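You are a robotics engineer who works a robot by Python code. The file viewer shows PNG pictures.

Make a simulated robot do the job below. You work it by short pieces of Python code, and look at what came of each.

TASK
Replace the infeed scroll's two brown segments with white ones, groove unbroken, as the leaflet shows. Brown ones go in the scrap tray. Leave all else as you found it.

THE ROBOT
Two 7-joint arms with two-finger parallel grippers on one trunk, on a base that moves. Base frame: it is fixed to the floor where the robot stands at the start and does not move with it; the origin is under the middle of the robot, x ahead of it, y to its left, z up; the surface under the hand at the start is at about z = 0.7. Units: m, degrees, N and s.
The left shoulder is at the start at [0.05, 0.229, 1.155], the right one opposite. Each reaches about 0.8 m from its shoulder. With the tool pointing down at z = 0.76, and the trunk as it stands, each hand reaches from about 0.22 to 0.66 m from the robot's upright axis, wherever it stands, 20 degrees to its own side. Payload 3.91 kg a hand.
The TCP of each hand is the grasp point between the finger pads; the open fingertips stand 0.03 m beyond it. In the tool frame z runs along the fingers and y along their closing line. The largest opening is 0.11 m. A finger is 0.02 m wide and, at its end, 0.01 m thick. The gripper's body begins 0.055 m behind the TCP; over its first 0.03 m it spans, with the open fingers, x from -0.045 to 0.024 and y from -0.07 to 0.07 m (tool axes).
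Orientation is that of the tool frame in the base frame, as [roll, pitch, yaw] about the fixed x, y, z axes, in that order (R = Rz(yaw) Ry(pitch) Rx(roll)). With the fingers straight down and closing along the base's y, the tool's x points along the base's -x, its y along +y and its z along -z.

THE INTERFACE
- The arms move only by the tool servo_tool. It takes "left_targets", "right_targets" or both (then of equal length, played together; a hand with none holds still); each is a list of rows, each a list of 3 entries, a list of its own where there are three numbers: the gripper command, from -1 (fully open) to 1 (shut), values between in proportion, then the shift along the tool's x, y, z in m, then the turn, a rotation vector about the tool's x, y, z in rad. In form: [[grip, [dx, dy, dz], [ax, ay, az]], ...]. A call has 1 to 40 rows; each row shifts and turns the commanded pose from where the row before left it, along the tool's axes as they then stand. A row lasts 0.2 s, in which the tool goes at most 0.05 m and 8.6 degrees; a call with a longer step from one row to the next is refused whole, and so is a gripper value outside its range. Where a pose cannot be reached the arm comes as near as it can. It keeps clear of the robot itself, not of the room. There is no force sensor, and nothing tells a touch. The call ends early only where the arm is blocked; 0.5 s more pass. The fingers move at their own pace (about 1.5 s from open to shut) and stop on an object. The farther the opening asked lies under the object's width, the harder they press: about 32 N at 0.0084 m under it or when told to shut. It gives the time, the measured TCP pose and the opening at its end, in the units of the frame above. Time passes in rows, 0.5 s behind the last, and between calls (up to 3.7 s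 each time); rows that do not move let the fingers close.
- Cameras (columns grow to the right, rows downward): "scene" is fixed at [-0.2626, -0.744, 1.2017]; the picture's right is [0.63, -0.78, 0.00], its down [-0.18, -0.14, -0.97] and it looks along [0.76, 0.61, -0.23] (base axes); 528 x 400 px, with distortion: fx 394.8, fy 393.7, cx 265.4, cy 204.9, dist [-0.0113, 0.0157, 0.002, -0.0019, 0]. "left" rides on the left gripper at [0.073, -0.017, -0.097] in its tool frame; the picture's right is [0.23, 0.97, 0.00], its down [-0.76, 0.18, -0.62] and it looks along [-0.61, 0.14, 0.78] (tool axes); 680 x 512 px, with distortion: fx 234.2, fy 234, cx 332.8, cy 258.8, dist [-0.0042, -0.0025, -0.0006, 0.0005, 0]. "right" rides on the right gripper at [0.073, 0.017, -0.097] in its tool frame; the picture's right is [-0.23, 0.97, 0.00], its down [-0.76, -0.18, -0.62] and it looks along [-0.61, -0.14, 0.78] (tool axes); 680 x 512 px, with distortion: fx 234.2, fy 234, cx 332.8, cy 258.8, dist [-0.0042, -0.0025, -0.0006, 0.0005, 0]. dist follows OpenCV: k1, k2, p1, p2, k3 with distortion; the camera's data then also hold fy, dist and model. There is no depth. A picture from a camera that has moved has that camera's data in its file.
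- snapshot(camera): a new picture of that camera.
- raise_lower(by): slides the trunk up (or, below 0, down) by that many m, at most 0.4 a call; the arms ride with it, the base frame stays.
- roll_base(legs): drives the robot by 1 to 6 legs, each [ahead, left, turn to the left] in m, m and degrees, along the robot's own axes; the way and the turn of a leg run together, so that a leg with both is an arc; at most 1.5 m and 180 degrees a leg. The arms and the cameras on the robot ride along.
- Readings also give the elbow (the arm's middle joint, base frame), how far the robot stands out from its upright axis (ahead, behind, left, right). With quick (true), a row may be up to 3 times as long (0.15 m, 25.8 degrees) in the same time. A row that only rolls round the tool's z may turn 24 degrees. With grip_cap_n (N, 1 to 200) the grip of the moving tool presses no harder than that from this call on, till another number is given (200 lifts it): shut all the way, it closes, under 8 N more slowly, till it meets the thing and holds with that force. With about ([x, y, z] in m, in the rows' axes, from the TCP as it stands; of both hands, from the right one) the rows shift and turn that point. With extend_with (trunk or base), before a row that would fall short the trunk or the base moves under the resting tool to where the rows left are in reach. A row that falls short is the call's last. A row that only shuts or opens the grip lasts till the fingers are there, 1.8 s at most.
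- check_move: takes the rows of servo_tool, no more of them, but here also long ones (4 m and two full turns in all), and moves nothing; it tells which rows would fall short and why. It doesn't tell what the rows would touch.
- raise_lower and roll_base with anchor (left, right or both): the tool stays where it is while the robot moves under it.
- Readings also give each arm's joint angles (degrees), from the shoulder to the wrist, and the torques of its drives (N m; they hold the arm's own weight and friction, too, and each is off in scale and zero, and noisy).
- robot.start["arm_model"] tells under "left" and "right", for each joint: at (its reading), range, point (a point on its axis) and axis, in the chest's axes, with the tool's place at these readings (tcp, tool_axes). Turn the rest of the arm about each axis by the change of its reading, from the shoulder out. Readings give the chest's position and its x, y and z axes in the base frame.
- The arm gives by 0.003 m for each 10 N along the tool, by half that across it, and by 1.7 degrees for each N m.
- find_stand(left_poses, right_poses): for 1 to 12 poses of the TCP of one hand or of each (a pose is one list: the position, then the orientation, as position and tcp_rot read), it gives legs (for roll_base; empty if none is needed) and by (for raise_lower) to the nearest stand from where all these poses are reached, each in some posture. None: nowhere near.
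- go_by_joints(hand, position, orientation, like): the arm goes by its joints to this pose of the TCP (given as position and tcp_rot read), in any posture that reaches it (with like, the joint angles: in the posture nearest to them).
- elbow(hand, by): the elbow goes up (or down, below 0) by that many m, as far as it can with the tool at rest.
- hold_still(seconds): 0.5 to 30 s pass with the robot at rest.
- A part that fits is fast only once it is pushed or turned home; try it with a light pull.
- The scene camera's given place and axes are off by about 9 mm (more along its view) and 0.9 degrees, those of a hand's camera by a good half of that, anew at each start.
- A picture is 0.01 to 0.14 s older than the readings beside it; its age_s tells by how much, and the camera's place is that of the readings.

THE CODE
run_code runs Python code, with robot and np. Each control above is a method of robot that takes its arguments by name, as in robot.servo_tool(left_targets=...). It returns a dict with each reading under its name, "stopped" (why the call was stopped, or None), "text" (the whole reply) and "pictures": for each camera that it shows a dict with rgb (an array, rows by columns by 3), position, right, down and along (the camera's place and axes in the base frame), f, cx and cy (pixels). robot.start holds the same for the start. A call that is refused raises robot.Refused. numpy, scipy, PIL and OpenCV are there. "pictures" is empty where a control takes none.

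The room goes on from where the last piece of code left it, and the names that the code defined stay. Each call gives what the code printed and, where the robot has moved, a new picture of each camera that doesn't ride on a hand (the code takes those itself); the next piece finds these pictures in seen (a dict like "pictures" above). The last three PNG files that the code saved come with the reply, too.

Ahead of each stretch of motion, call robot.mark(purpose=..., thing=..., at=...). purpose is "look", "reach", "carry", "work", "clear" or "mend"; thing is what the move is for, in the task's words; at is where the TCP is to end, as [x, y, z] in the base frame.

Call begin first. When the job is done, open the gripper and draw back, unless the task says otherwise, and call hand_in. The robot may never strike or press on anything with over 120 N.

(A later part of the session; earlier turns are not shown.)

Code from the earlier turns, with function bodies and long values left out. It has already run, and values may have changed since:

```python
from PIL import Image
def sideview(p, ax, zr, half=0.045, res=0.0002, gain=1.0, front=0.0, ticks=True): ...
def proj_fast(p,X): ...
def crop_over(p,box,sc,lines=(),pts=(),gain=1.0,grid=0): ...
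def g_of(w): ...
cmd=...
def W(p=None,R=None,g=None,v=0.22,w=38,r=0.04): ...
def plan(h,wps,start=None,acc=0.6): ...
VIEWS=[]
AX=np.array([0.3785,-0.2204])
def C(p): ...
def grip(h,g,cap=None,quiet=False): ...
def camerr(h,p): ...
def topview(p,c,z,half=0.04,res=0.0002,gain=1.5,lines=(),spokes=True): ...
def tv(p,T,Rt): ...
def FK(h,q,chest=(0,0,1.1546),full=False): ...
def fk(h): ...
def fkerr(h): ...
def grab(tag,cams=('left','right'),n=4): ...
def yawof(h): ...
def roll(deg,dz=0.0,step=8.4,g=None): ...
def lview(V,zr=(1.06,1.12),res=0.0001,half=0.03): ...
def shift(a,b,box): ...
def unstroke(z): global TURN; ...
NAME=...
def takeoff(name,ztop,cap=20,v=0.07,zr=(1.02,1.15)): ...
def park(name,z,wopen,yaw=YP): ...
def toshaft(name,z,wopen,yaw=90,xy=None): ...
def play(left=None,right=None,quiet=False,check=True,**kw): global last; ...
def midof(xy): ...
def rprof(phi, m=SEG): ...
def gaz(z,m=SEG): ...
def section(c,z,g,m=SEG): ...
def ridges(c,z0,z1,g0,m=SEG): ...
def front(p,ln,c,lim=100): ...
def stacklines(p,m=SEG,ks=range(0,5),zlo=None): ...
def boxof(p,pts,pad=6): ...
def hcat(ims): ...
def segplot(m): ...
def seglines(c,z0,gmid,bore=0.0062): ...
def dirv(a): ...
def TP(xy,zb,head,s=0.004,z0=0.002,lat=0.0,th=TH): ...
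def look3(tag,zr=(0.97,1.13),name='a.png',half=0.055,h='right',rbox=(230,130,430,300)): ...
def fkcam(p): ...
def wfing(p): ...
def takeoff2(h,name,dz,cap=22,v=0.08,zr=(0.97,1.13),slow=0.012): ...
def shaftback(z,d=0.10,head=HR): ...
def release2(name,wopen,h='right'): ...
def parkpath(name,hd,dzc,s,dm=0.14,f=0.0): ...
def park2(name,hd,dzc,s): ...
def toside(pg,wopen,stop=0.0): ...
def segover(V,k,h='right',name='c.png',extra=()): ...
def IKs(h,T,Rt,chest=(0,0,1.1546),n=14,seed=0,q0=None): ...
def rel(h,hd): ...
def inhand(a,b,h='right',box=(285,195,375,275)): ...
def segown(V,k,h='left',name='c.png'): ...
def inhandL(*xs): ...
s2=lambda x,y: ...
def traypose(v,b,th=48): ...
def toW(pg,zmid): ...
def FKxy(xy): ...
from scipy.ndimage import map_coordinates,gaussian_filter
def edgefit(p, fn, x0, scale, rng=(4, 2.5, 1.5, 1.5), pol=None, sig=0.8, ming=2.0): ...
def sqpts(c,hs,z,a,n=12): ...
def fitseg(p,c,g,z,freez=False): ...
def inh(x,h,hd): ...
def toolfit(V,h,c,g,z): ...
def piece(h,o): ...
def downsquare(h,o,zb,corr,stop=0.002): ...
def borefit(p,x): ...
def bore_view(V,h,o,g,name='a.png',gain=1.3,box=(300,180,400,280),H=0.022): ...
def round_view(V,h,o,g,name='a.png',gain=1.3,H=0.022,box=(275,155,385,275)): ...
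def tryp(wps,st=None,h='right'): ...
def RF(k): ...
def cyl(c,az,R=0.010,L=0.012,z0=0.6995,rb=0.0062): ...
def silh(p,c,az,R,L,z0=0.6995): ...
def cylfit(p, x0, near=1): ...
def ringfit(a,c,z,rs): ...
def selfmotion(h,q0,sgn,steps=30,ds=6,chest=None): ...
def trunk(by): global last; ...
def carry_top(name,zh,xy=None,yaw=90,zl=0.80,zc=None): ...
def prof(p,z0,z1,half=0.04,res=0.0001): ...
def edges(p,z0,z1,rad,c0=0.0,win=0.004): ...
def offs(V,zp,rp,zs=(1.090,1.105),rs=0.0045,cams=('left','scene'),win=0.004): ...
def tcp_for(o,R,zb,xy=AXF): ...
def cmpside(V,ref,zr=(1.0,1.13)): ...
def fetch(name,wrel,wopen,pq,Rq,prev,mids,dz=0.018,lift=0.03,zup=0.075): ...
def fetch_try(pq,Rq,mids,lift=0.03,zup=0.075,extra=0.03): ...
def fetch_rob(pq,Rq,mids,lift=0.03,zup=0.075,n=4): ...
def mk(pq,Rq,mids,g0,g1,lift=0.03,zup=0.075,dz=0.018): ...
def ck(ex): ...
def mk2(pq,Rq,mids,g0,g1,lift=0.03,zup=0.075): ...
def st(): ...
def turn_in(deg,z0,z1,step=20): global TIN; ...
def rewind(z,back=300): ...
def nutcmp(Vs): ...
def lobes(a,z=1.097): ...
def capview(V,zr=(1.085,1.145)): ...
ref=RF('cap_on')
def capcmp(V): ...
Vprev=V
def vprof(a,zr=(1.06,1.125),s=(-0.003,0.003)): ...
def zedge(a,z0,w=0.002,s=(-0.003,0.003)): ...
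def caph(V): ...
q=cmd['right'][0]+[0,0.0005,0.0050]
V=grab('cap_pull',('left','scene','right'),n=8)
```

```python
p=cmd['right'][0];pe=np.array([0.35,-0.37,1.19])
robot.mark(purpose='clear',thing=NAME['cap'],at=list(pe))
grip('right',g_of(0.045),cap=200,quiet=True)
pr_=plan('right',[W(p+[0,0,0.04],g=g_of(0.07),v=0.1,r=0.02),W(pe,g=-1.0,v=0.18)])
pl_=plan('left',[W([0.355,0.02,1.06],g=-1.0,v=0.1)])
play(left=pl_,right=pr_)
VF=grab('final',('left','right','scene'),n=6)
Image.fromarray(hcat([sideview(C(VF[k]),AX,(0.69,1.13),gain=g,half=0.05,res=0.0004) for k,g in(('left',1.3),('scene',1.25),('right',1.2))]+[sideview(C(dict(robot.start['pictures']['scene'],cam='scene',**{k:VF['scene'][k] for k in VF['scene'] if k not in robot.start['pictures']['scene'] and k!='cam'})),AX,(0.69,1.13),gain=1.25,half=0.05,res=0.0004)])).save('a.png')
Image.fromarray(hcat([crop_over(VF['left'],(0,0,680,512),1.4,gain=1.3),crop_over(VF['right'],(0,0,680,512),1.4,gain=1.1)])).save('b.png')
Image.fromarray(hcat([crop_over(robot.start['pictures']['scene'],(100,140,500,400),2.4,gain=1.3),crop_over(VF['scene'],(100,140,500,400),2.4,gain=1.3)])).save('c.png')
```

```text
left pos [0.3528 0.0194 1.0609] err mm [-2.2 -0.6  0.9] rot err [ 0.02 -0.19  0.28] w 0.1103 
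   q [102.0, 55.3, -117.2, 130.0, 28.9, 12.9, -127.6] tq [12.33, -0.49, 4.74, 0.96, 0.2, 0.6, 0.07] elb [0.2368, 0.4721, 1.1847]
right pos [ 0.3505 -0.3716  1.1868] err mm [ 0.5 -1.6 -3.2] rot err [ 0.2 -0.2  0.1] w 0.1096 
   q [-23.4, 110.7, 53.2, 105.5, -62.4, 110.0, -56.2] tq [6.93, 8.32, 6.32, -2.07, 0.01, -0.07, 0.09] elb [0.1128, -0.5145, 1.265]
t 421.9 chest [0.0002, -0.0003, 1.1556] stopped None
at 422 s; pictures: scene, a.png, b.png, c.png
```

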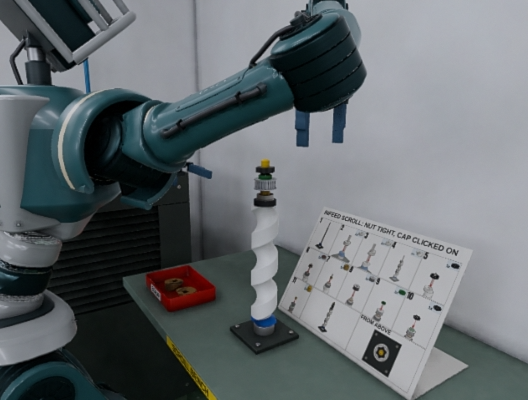

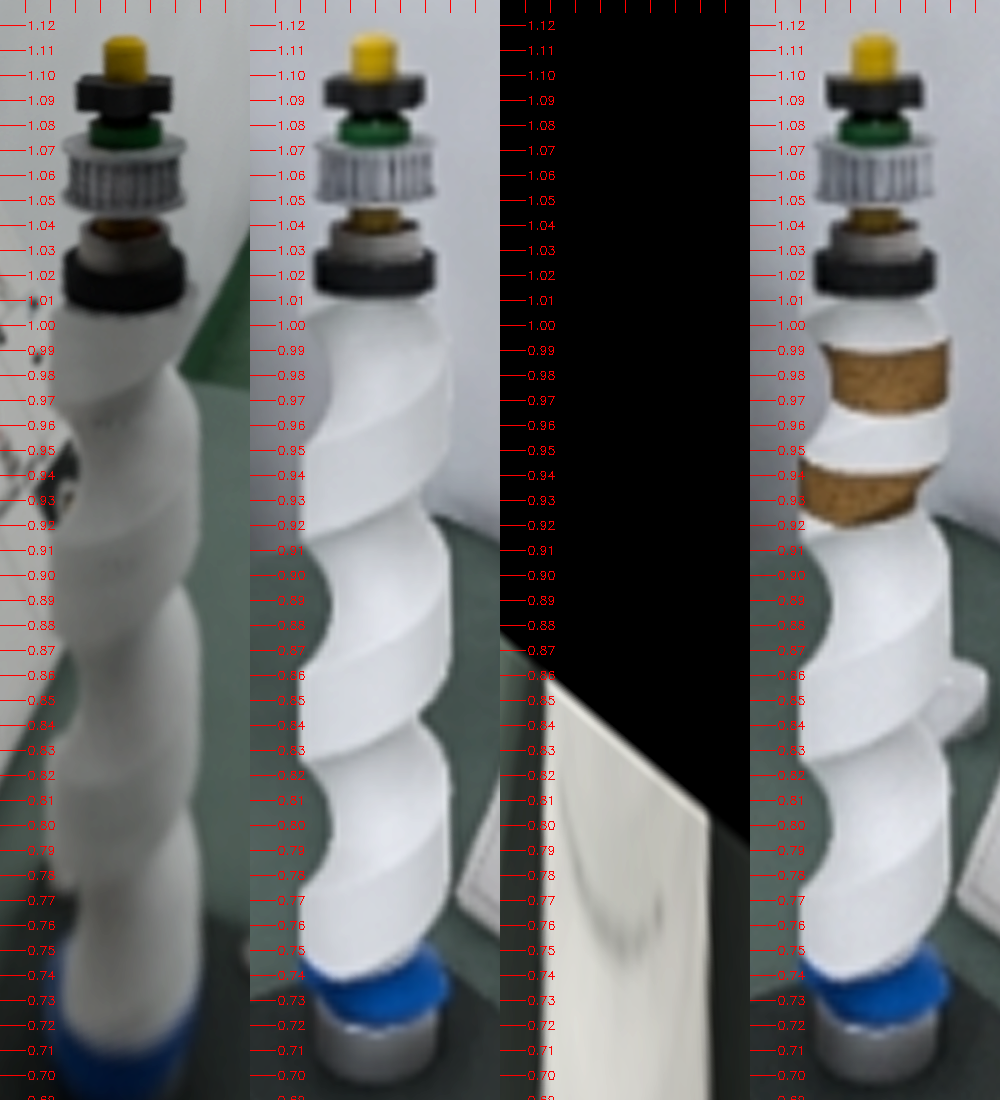

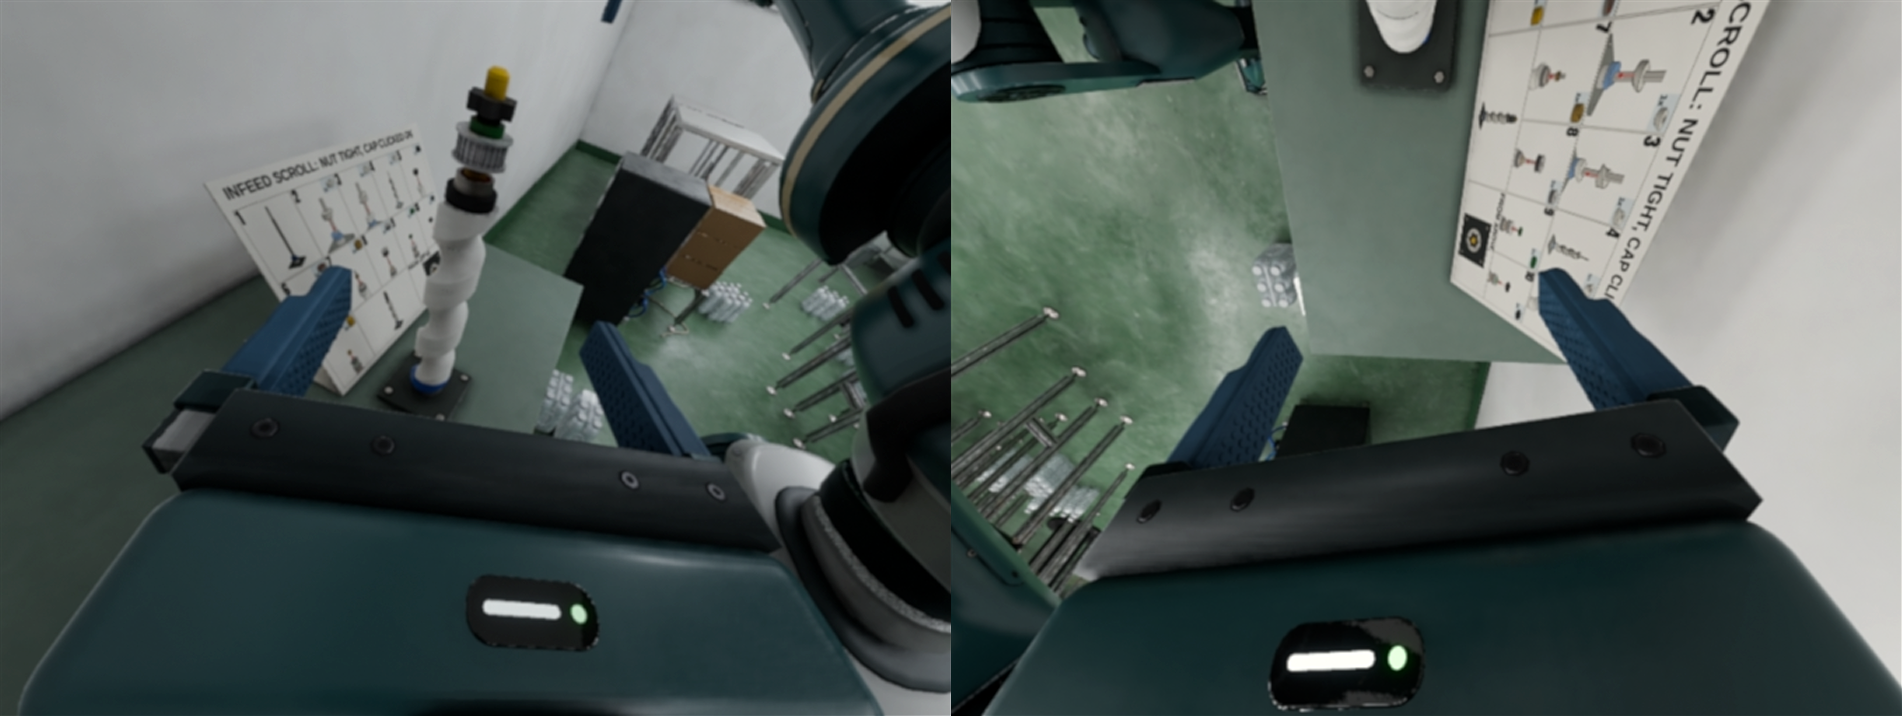

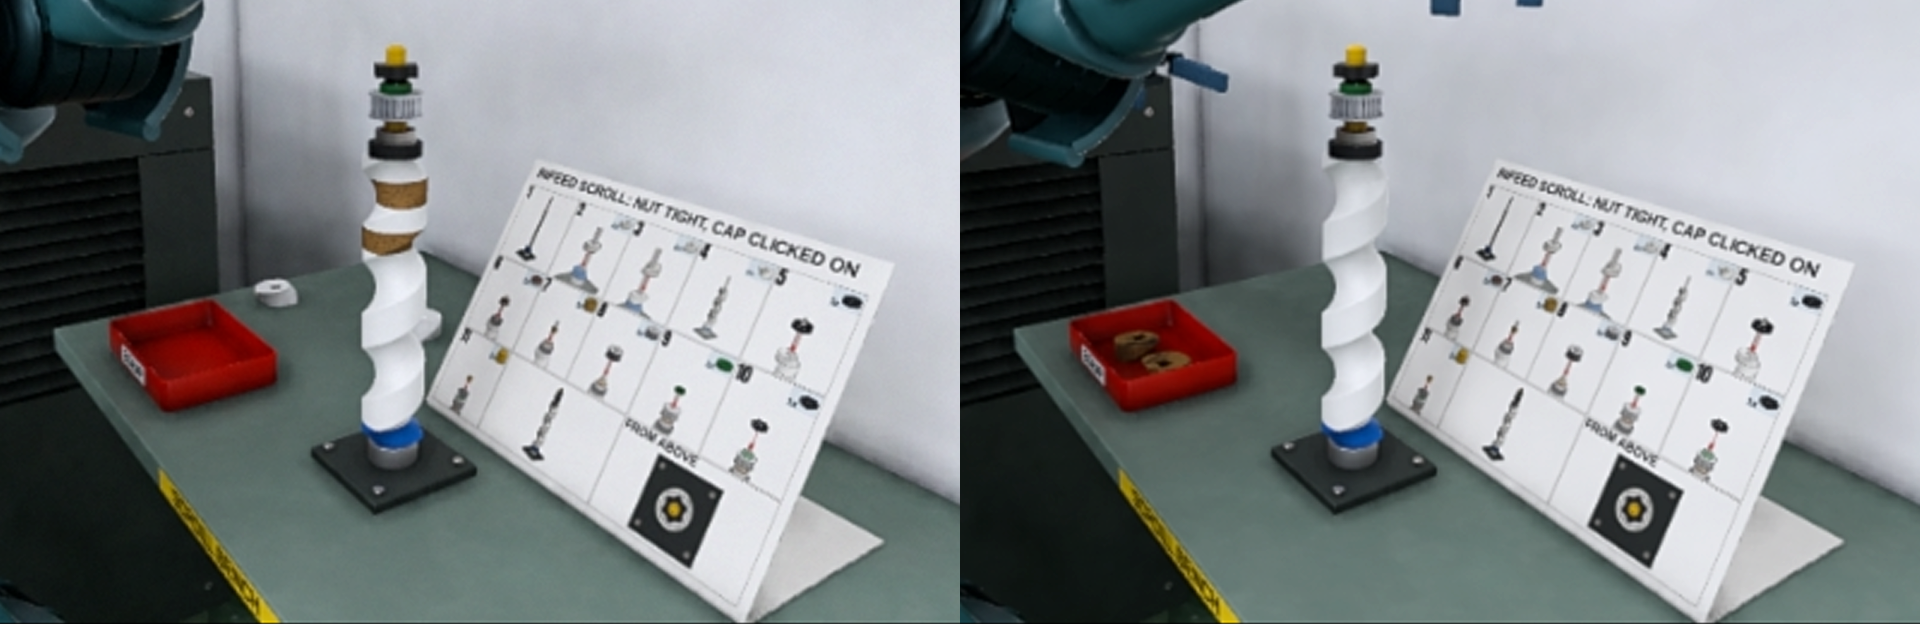

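```python
s0=[v for v in VIEWS if v['cam']=='scene'][0];print(s0['tag'])
a=dict(VF['scene']);a['rgb']=robot.start['pictures']['scene']['rgb']
Image.fromarray(hcat([sideview(C(v),AX,(1.005,1.125),gain=1.6,half=0.035,res=0.00015) for v in (a,s0,VF['scene'])]+[sideview(C(VF['left']),AX,(1.005,1.125),gain=2.6,half=0.035,res=0.00015)])).save('a.png')
caph(VF)
```

```text
start
cap top 1115.55 washer foot 1070.05 diff 45.50
at 422 s; pictures: a.png
```

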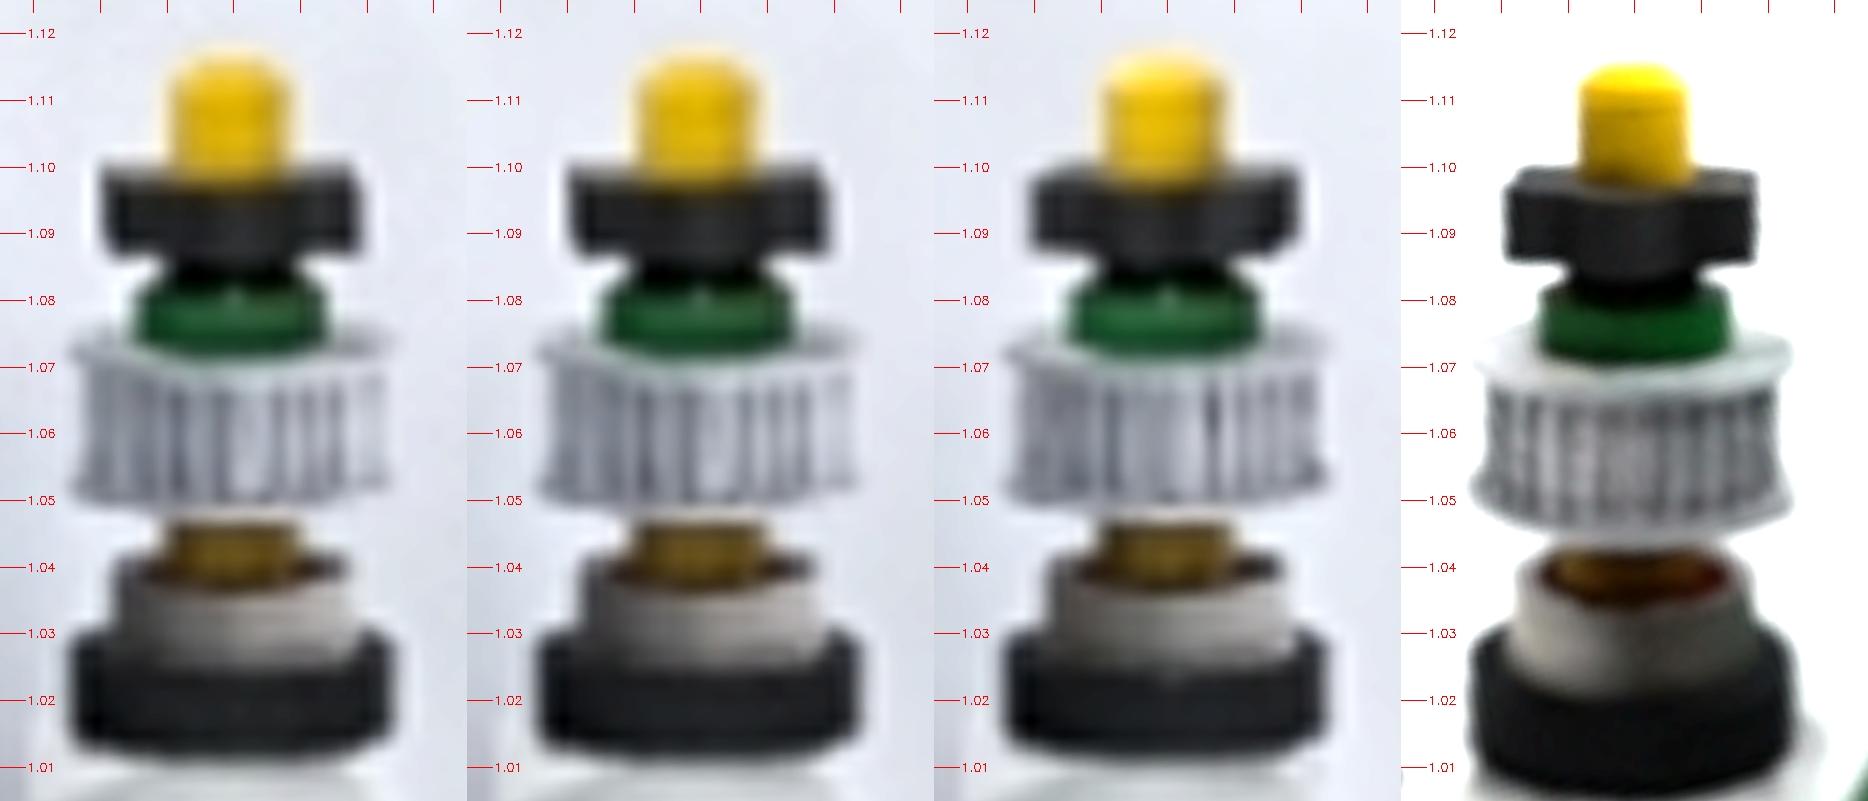

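Request:
hand_in()

```text
Handed in.
```

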